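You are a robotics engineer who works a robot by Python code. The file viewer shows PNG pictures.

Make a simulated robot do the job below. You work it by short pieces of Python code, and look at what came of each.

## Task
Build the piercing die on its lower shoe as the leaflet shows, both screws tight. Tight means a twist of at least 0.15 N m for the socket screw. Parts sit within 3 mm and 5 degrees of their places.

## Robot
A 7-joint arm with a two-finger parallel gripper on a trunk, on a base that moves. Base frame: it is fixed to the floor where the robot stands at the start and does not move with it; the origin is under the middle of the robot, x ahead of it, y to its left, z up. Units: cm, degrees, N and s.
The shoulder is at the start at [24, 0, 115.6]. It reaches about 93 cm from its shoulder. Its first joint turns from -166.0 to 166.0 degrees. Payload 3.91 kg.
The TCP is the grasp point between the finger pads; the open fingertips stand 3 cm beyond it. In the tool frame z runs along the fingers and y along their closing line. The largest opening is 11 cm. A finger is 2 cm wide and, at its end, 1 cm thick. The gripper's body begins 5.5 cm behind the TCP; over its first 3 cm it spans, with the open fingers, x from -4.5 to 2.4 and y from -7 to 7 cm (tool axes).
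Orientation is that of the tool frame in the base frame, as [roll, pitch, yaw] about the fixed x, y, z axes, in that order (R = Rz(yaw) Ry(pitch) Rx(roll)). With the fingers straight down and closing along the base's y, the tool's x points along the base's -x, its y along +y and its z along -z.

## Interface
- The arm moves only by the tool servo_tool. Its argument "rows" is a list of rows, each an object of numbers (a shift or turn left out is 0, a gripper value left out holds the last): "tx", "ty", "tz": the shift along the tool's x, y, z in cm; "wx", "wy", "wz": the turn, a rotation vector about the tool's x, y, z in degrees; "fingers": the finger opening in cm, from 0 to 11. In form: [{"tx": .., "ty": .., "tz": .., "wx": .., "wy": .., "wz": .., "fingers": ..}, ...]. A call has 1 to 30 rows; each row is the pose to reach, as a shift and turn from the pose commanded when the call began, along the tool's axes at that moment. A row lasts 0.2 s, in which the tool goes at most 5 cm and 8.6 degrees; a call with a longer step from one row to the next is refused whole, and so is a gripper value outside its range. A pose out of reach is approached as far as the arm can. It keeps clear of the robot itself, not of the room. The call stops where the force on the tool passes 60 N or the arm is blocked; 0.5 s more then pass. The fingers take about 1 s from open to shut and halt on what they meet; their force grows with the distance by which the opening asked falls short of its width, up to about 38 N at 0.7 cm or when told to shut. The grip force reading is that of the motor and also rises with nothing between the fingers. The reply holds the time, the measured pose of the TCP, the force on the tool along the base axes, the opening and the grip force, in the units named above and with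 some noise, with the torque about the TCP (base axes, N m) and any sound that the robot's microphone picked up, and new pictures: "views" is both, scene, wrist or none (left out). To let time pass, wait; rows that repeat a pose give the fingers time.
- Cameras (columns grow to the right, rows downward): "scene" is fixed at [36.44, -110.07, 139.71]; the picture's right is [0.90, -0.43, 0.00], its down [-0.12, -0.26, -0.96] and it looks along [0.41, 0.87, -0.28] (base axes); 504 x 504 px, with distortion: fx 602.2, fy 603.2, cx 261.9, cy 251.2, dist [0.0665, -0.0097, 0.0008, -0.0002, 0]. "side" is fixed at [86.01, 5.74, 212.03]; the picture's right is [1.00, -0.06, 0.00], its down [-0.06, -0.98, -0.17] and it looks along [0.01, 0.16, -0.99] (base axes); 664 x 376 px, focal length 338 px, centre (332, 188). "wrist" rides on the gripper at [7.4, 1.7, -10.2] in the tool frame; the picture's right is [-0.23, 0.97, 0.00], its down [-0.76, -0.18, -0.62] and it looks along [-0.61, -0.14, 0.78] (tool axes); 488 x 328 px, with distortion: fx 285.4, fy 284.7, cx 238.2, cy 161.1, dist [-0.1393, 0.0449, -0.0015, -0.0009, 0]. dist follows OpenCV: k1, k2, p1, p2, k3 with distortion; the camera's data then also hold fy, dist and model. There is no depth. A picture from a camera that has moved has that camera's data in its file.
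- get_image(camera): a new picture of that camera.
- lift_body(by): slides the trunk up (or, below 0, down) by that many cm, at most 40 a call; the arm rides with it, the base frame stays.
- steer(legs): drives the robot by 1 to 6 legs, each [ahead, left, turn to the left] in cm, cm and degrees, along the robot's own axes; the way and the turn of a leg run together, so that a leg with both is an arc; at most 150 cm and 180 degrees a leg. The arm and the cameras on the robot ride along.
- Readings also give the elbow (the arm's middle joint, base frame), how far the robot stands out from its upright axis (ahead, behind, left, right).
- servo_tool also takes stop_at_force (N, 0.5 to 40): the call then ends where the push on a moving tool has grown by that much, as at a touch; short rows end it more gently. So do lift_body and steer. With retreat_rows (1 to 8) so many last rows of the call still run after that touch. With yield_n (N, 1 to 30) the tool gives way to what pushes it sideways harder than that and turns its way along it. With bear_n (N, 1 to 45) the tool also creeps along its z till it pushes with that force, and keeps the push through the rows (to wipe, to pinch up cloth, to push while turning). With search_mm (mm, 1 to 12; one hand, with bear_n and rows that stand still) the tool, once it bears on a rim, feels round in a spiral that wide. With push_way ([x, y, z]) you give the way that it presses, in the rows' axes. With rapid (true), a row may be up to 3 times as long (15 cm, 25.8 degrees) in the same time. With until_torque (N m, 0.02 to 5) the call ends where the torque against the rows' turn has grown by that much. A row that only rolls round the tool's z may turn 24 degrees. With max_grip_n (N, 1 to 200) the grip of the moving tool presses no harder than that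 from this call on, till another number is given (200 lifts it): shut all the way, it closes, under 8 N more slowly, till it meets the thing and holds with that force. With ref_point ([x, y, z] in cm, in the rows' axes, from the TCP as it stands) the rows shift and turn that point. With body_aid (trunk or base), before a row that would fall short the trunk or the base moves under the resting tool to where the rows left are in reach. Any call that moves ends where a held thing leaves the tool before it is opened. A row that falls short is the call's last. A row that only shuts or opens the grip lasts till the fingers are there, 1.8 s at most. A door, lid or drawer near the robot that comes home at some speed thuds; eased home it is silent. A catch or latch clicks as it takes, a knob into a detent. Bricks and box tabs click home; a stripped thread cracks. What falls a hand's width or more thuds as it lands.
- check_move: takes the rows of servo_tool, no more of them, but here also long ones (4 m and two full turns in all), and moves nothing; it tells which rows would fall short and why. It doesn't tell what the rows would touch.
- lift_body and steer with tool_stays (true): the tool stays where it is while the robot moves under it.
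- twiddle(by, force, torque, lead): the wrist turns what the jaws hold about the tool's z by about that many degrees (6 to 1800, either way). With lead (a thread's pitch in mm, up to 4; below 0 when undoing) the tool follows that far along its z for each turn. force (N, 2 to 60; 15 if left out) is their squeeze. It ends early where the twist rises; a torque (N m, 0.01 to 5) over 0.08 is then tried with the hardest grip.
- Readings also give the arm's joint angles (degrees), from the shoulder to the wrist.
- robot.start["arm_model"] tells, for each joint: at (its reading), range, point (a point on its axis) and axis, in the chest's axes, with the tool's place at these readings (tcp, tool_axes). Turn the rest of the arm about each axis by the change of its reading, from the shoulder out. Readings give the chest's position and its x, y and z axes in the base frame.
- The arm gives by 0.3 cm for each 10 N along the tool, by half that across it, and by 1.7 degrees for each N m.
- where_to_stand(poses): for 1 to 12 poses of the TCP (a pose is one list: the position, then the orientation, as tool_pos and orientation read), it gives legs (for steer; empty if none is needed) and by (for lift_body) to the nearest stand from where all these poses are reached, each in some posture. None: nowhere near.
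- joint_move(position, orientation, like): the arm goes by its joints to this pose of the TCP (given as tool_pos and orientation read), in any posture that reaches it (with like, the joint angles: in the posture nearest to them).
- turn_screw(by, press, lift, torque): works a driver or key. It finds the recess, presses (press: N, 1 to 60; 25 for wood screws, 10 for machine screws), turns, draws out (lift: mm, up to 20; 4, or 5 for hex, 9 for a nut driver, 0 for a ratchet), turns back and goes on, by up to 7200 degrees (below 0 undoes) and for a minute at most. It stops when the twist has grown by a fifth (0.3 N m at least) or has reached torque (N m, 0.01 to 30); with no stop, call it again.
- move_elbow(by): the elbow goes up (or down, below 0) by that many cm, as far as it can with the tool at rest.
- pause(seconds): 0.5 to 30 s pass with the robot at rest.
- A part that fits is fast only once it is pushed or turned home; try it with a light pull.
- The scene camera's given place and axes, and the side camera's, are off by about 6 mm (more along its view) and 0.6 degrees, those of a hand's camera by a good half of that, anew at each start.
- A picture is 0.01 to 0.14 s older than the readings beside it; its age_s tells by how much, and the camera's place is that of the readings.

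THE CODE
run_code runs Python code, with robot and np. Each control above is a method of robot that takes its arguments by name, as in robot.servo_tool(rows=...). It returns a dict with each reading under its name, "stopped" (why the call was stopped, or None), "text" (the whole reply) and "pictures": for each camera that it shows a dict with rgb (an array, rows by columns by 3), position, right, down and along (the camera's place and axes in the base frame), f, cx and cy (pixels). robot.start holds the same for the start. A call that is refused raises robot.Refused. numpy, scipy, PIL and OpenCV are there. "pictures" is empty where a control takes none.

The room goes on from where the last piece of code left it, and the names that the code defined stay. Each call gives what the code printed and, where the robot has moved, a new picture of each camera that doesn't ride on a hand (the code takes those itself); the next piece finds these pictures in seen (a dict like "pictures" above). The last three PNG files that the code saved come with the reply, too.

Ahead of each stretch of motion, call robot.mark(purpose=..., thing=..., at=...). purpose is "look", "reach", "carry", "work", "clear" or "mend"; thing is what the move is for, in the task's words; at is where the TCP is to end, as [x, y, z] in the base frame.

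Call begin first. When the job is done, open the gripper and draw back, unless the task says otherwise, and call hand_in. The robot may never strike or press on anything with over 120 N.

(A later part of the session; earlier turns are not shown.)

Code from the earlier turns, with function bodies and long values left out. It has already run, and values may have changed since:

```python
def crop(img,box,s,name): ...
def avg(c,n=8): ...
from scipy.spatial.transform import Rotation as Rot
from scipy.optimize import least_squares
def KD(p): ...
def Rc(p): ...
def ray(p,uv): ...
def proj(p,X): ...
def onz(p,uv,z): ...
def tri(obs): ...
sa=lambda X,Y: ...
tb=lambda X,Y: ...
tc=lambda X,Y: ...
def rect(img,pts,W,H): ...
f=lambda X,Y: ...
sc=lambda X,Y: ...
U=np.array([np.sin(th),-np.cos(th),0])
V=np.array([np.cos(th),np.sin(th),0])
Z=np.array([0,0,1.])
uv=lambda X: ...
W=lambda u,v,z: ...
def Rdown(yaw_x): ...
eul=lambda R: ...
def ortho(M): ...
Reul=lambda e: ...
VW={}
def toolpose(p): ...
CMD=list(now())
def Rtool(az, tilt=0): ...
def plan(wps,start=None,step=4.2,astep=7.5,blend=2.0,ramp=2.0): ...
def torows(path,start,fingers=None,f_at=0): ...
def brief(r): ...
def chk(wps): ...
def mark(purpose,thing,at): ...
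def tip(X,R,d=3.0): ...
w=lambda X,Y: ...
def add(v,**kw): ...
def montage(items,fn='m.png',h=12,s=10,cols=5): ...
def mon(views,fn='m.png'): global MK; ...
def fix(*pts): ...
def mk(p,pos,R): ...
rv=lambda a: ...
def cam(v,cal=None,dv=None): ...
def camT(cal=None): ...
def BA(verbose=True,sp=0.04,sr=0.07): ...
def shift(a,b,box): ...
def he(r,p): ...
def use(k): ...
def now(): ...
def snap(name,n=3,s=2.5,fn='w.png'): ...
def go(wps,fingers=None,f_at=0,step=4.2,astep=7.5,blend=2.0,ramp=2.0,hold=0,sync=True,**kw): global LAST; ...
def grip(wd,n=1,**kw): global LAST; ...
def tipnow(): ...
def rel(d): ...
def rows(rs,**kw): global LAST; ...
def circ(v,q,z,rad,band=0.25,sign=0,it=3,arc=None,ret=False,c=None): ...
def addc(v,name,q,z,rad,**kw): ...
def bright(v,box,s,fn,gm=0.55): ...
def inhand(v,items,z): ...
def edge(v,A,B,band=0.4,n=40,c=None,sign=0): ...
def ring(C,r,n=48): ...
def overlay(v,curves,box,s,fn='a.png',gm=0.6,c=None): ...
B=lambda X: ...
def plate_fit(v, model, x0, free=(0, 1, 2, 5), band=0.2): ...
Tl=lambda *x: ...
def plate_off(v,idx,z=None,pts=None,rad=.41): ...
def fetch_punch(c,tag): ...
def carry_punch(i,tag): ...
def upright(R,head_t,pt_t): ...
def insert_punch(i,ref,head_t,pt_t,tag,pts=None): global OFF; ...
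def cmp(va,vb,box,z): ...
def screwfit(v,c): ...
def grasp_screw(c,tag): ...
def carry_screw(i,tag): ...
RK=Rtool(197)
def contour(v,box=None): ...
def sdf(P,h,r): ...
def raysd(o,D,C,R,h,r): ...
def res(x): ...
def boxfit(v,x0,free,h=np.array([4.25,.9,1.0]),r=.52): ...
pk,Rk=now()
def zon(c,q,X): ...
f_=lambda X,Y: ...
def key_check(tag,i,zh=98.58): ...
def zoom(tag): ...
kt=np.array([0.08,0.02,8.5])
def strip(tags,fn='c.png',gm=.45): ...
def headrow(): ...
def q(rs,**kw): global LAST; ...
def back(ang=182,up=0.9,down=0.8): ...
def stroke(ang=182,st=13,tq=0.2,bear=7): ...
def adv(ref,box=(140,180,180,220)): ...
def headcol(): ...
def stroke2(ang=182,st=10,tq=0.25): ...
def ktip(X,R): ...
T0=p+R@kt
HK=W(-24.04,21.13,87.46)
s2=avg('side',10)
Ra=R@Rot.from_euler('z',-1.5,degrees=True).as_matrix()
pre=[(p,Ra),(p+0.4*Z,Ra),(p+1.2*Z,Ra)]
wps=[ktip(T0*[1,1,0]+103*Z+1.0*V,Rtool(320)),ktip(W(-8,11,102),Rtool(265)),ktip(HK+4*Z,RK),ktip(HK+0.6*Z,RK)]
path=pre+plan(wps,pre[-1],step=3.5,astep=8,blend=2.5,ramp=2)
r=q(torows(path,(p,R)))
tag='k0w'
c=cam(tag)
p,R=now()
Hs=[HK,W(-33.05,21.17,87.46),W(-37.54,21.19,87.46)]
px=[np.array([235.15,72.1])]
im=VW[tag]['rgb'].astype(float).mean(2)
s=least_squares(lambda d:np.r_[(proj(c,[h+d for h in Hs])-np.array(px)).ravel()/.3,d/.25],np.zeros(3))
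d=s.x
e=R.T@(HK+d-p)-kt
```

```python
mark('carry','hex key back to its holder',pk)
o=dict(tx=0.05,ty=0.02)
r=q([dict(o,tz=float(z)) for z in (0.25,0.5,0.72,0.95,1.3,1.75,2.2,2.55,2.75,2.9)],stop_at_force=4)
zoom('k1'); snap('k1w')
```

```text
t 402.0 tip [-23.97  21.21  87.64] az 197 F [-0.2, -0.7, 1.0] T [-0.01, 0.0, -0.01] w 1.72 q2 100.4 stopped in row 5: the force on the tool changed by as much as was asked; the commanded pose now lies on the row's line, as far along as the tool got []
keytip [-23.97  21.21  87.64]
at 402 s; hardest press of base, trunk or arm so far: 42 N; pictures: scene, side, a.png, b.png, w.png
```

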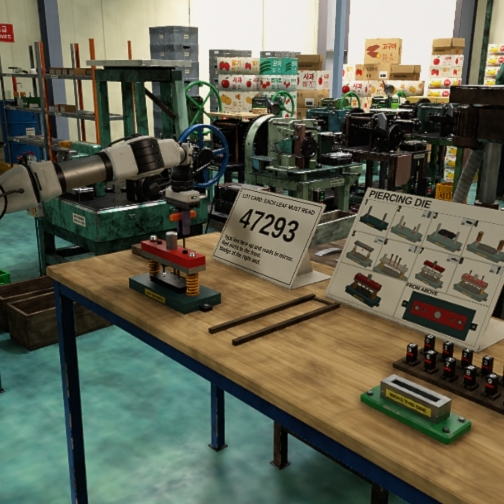

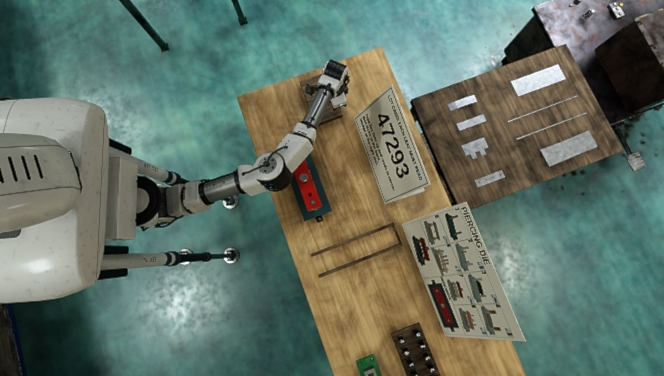

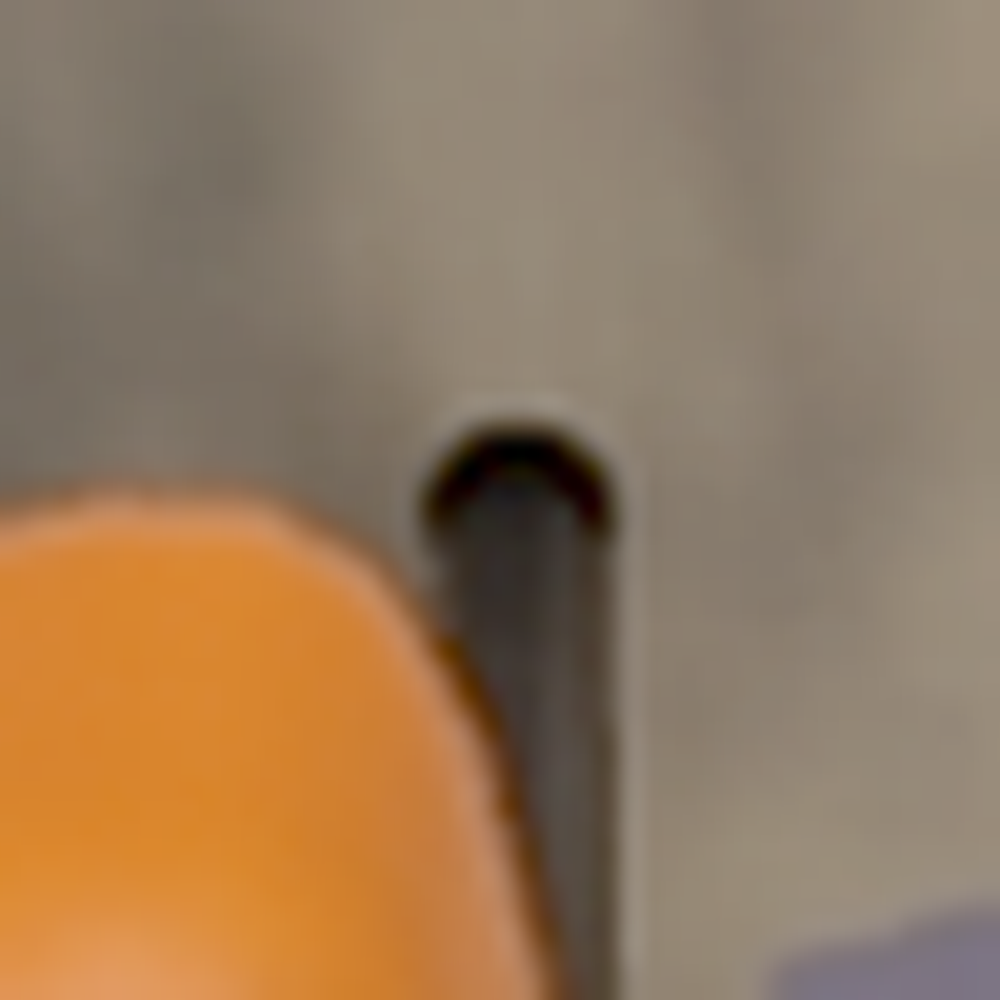

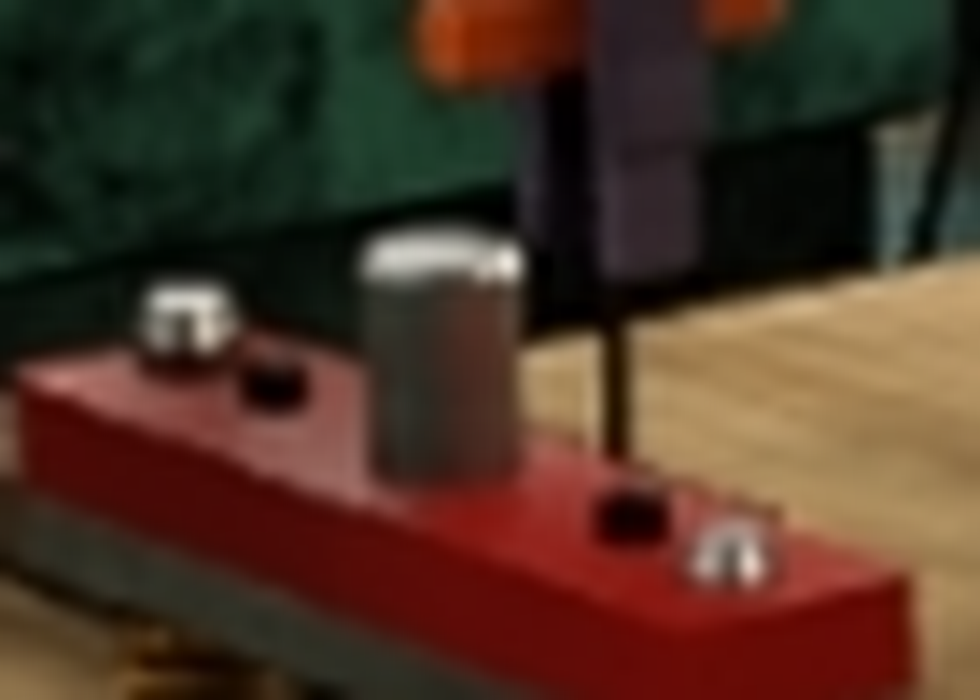

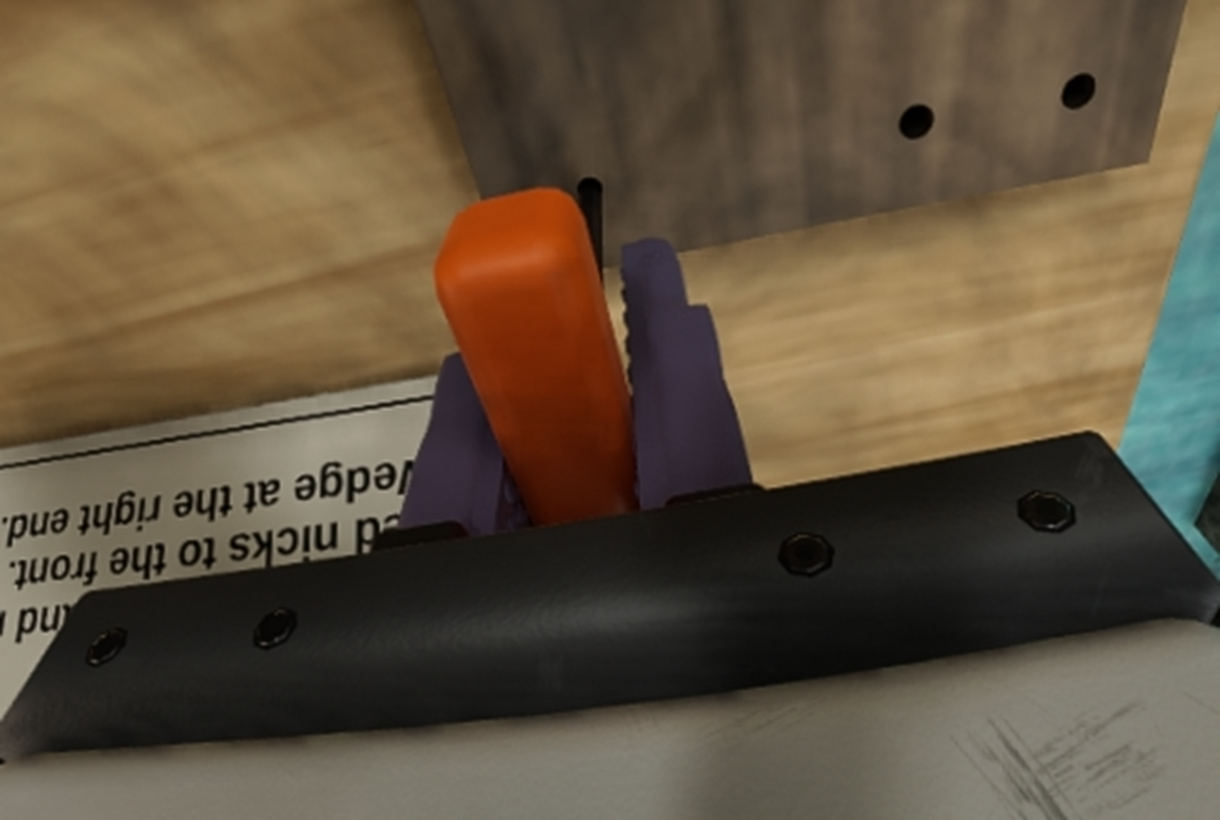

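```python
o=dict(tx=0.12,ty=0.025)
r=q([dict(o,tz=float(z)) for z in (-0.05,0.05,0.25,0.6,1.05,1.5,1.85,2.05,2.2)],stop_at_force=5)
zoom('k2'); snap('k2w')
```

```text
t 404.1 tip [-24.05  21.05  85.39] az 197 F [-1.3, 0.6, 0.8] T [-0.03, 0.08, 0.01] w 1.72 q2 98.4  []
keytip [-24.05  21.05  85.39]
at 404 s; hardest press of base, trunk or arm so far: 42 N; pictures: scene, side, a.png, b.png, w.png
```

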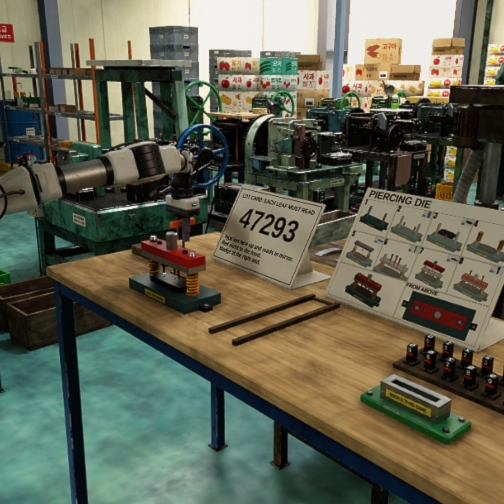

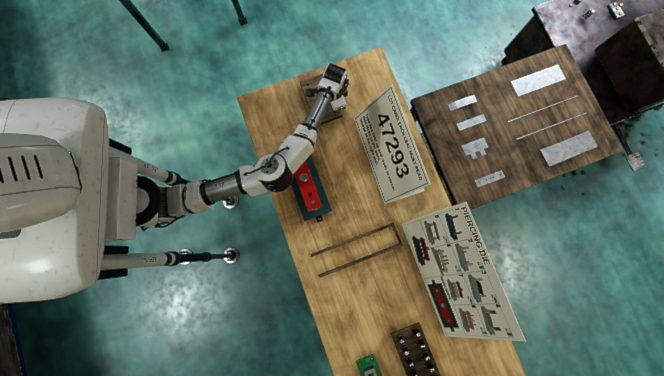

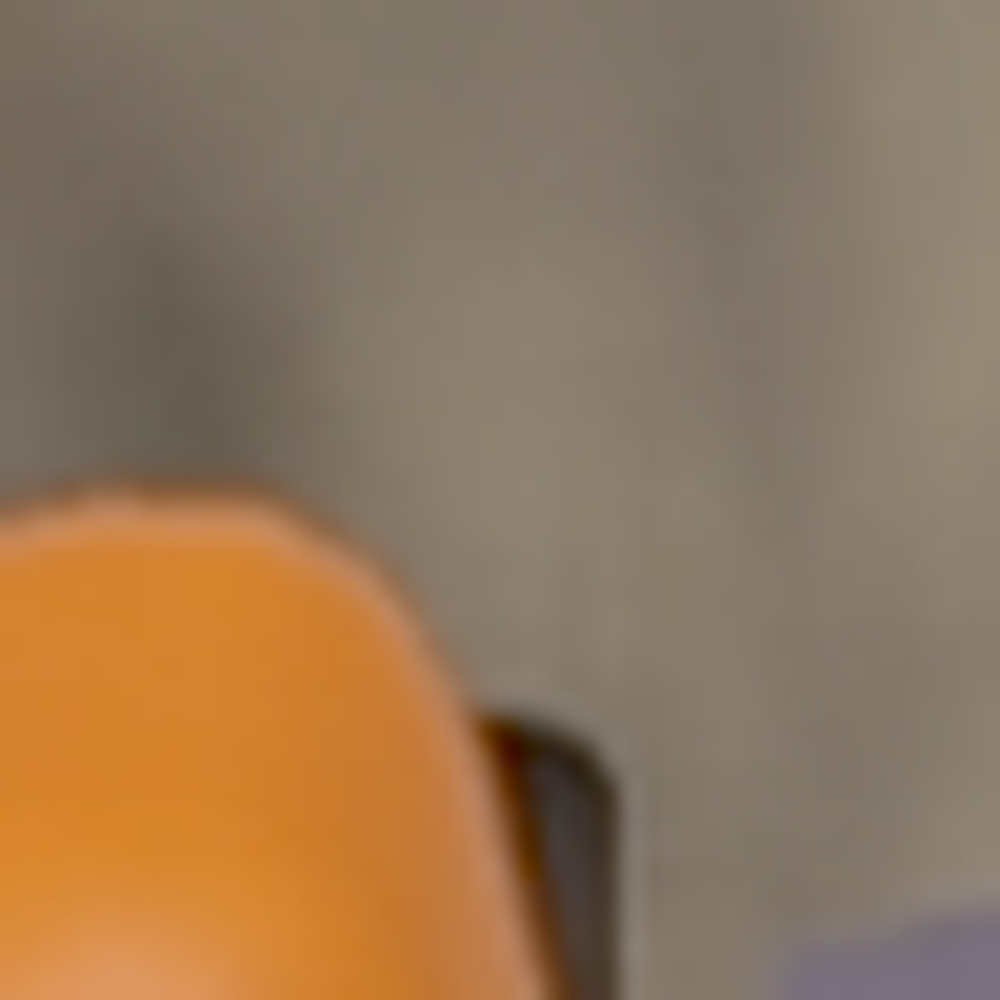

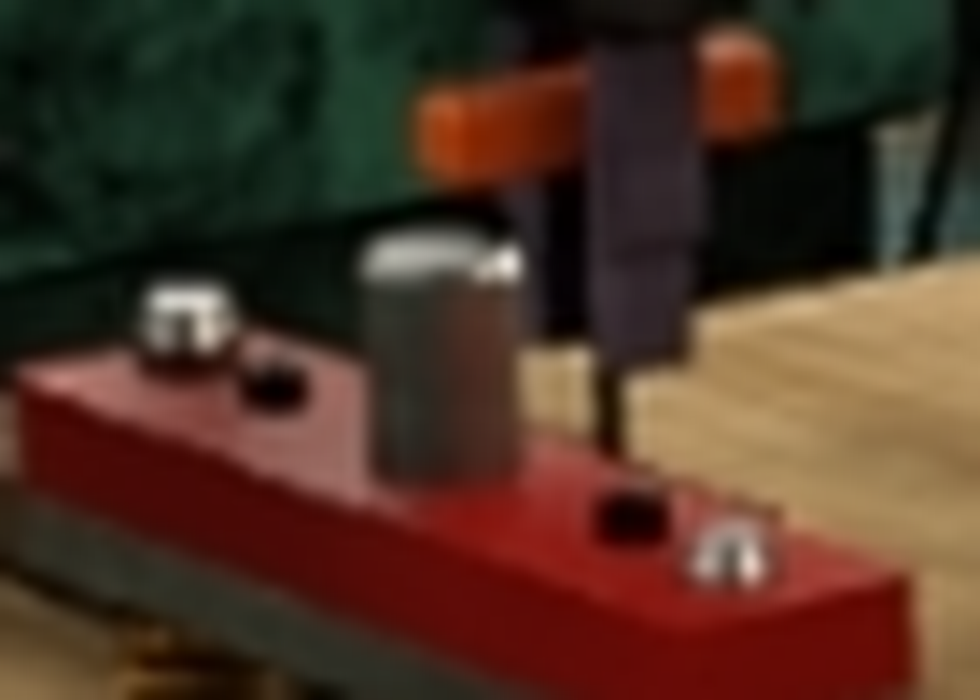

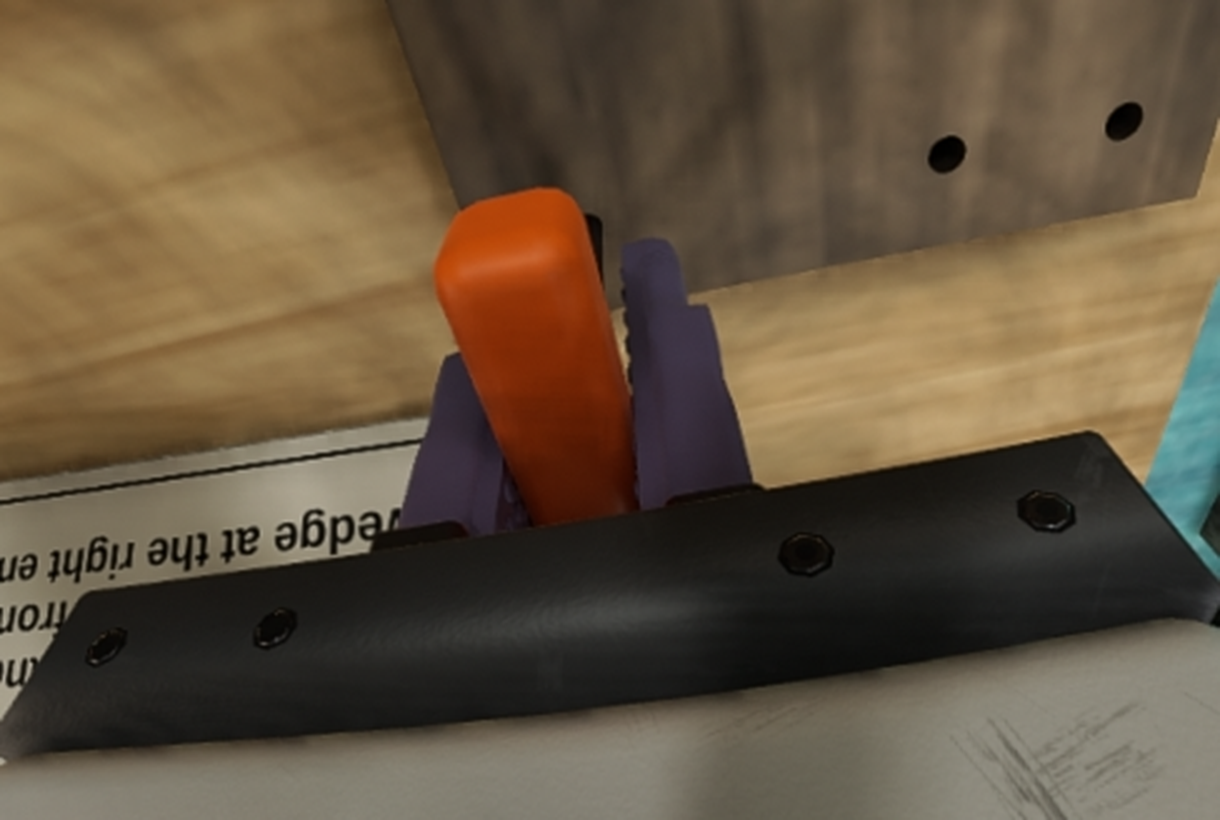

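```python
p,R=now(); end=p+18*Z-10*V
mark('clear','hex key',end)
path=plan([(p+11*Z,R),(end,R)],(p,R),step=3.5,blend=2.5,ramp=2)
rs=[dict(fingers=6.0)]+torows(path,(p,R))
r=q(rs); print(r['text'])
snap('end')
s=avg('scene',10); crop(s['rgb'],(115,195,245,325),8,'a.png')
s2=avg('side',10); crop(s2['rgb'],(240,50,420,240),5,'b.png')
```

```text
t 407.2 tip [-24.18  11.   103.44] az 197 F [-0.5, 0.2, -0.6] T [0.03, 0.01, -0.04] w 5.95 q2 111.1  []
time: 407.2
tool_pos: [80.84, 54.88, 111.94]
orientation: [-179.9, 0.1, -163.1]
force: [-0.5, 0.2, -0.6]
ft_torque: [0.03, 0.01, -0.04]
width: 5.95
gripper_force: 0.0
joint angles: [6.2, 111.1, -87.4, 82.2, 110.5, -95.2, 60.7]
elbow: [70.18, 20.61, 128.0]
joints allow a turn about the tool's z of: [110.0, -230.0]
trunk travel left (down, up): [-66.3, 2.0]
robot x, y, heading: [12.21, 21.12, 0.0]
stands out: [73.5, 34.0, 40.1, 34.0]
chest position: [26.19, 20.67, 114.75]
chest axes: [[1.0, 0.0022, 0.0], [-0.0022, 1.0, -0.0001], [0.0, 0.0001, 1.0]]
hardest press of base, trunk or arm so far: 42 N
at 407 s; hardest press of base, trunk or arm so far: 42 N; pictures: scene, side, w.png, a.png, b.png
```

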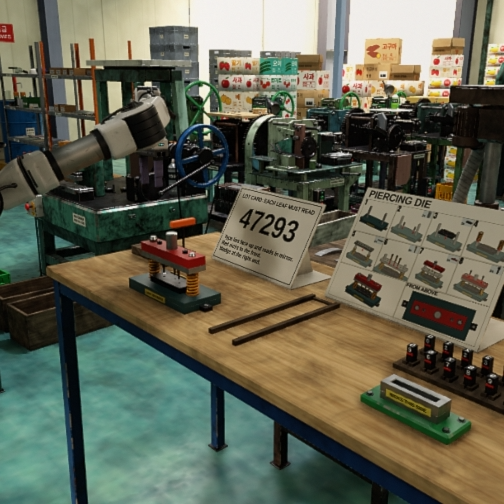

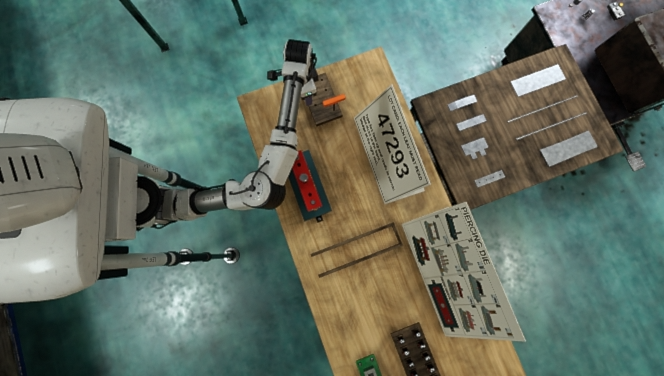

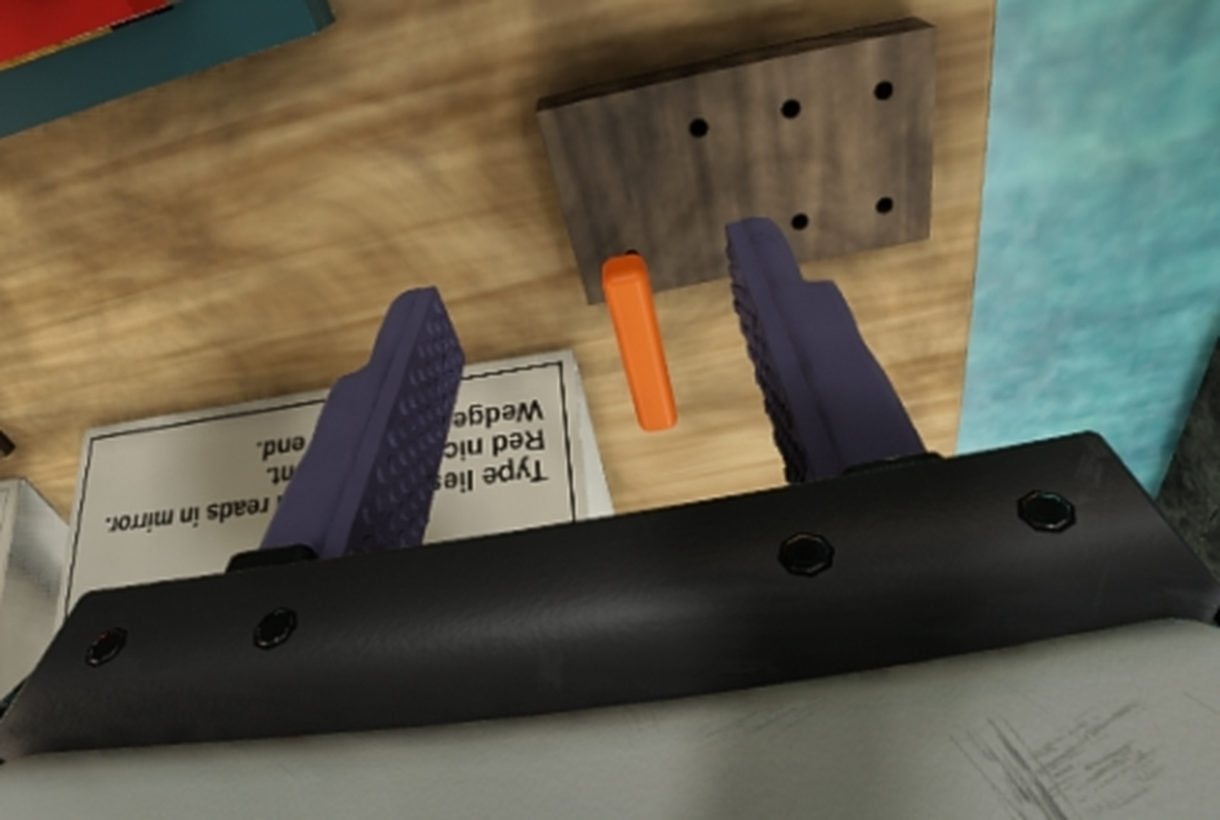

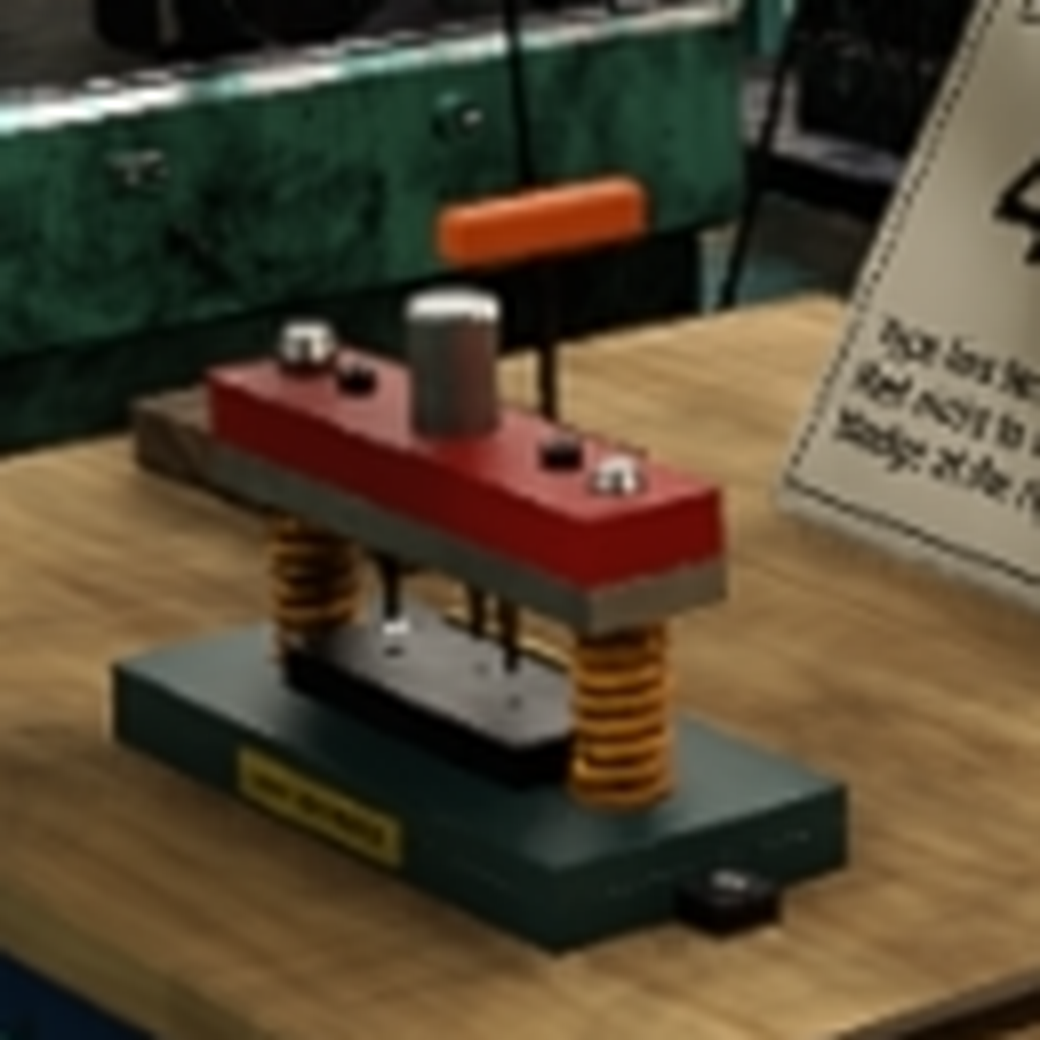

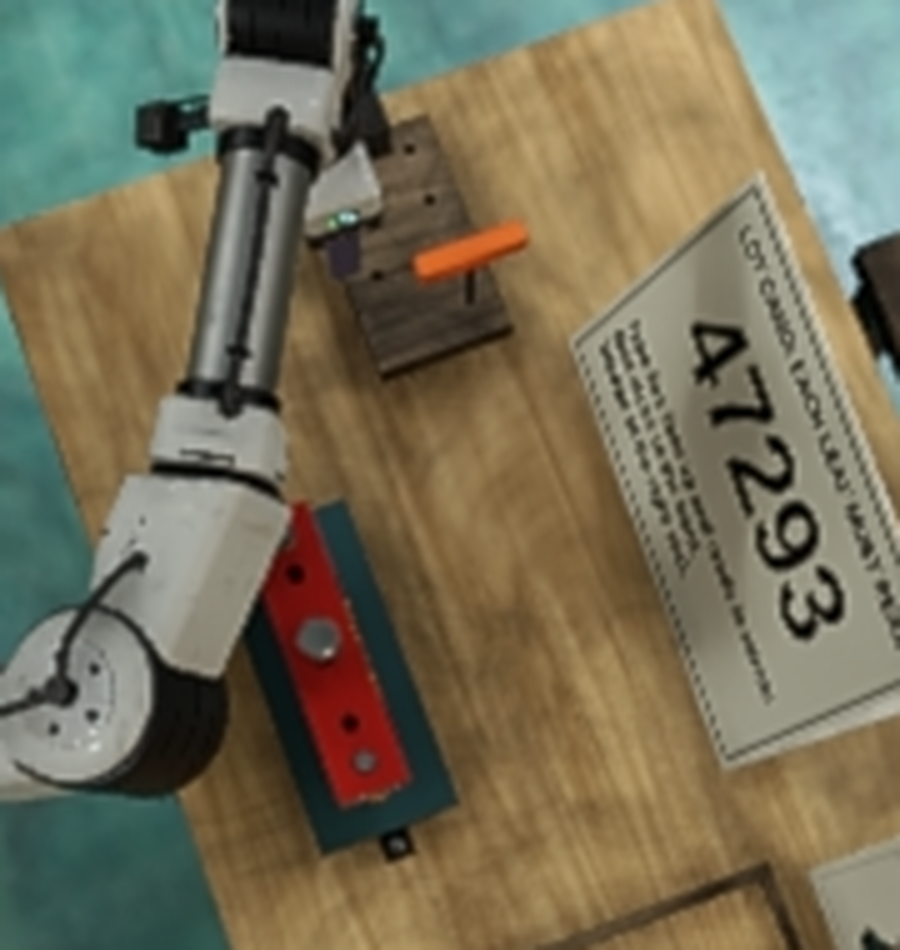

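```python
from PIL import Image
P0=robot.start['pictures']; print(P0.keys())
Image.fromarray(np.hstack([P0['scene']['rgb'],s['rgb']]).astype(np.uint8)).resize((1764,882),Image.LANCZOS).save('a.png')
if 'side' in P0: Image.fromarray(np.vstack([P0['side']['rgb'],s2['rgb']]).astype(np.uint8)).resize((1162,1316),Image.LANCZOS).save('b.png')
```

```text
dict_keys(['scene', 'wrist', 'side'])
at 407 s; hardest press of base, trunk or arm so far: 42 N; pictures: a.png, b.png
```

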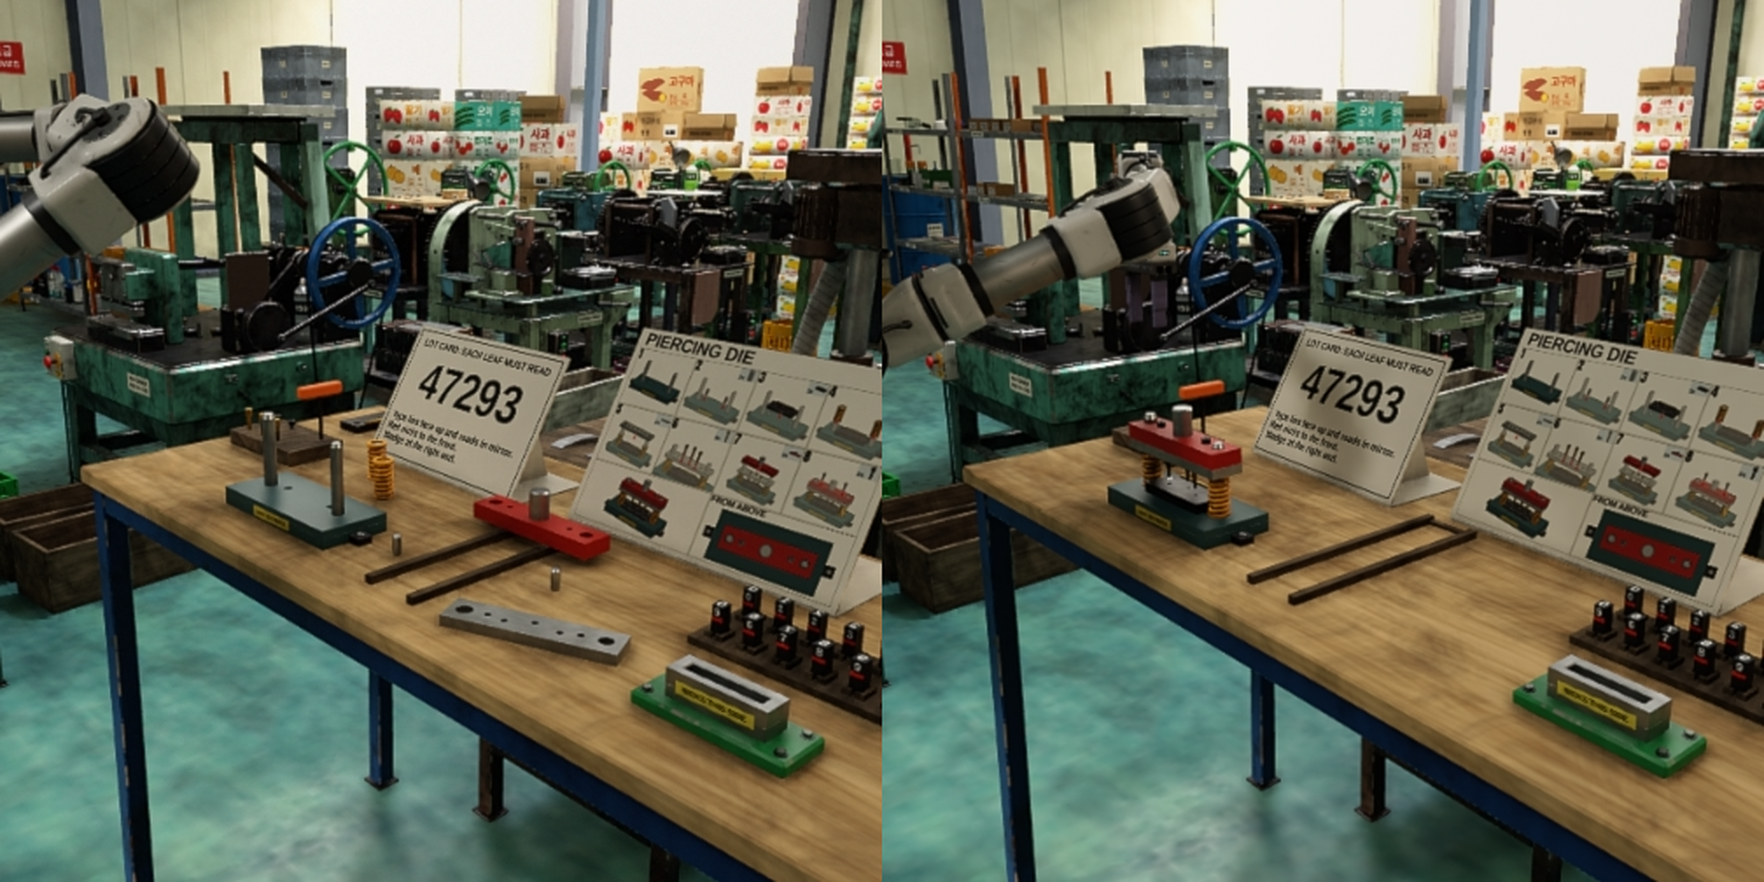

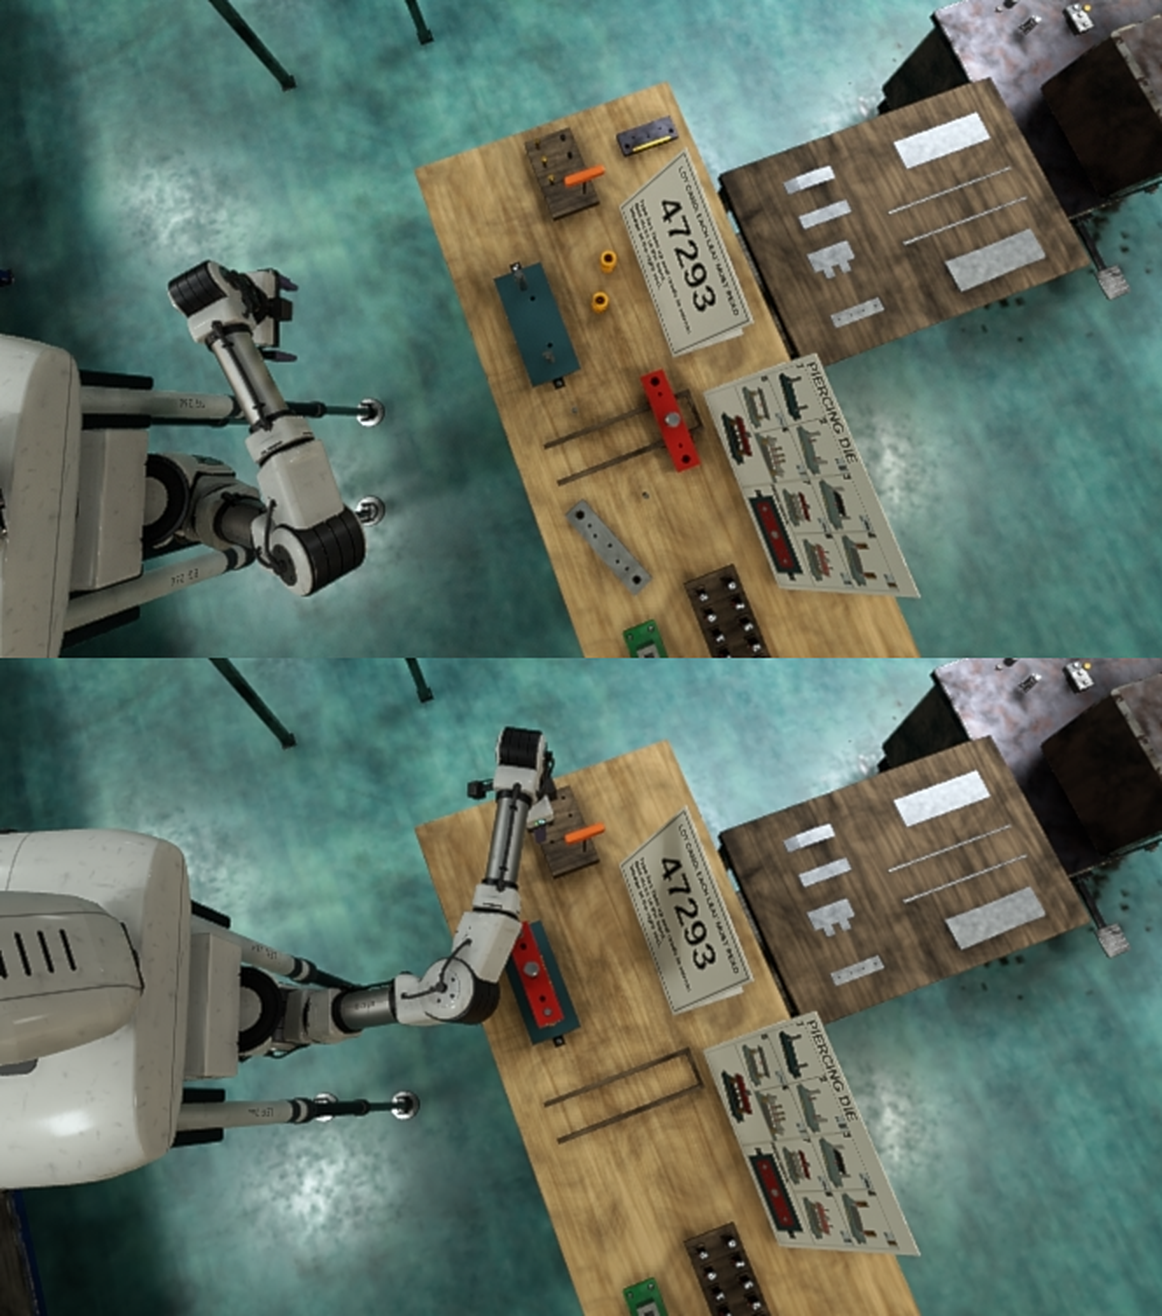

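Request:
hand_in()

```text
Handed in.
```

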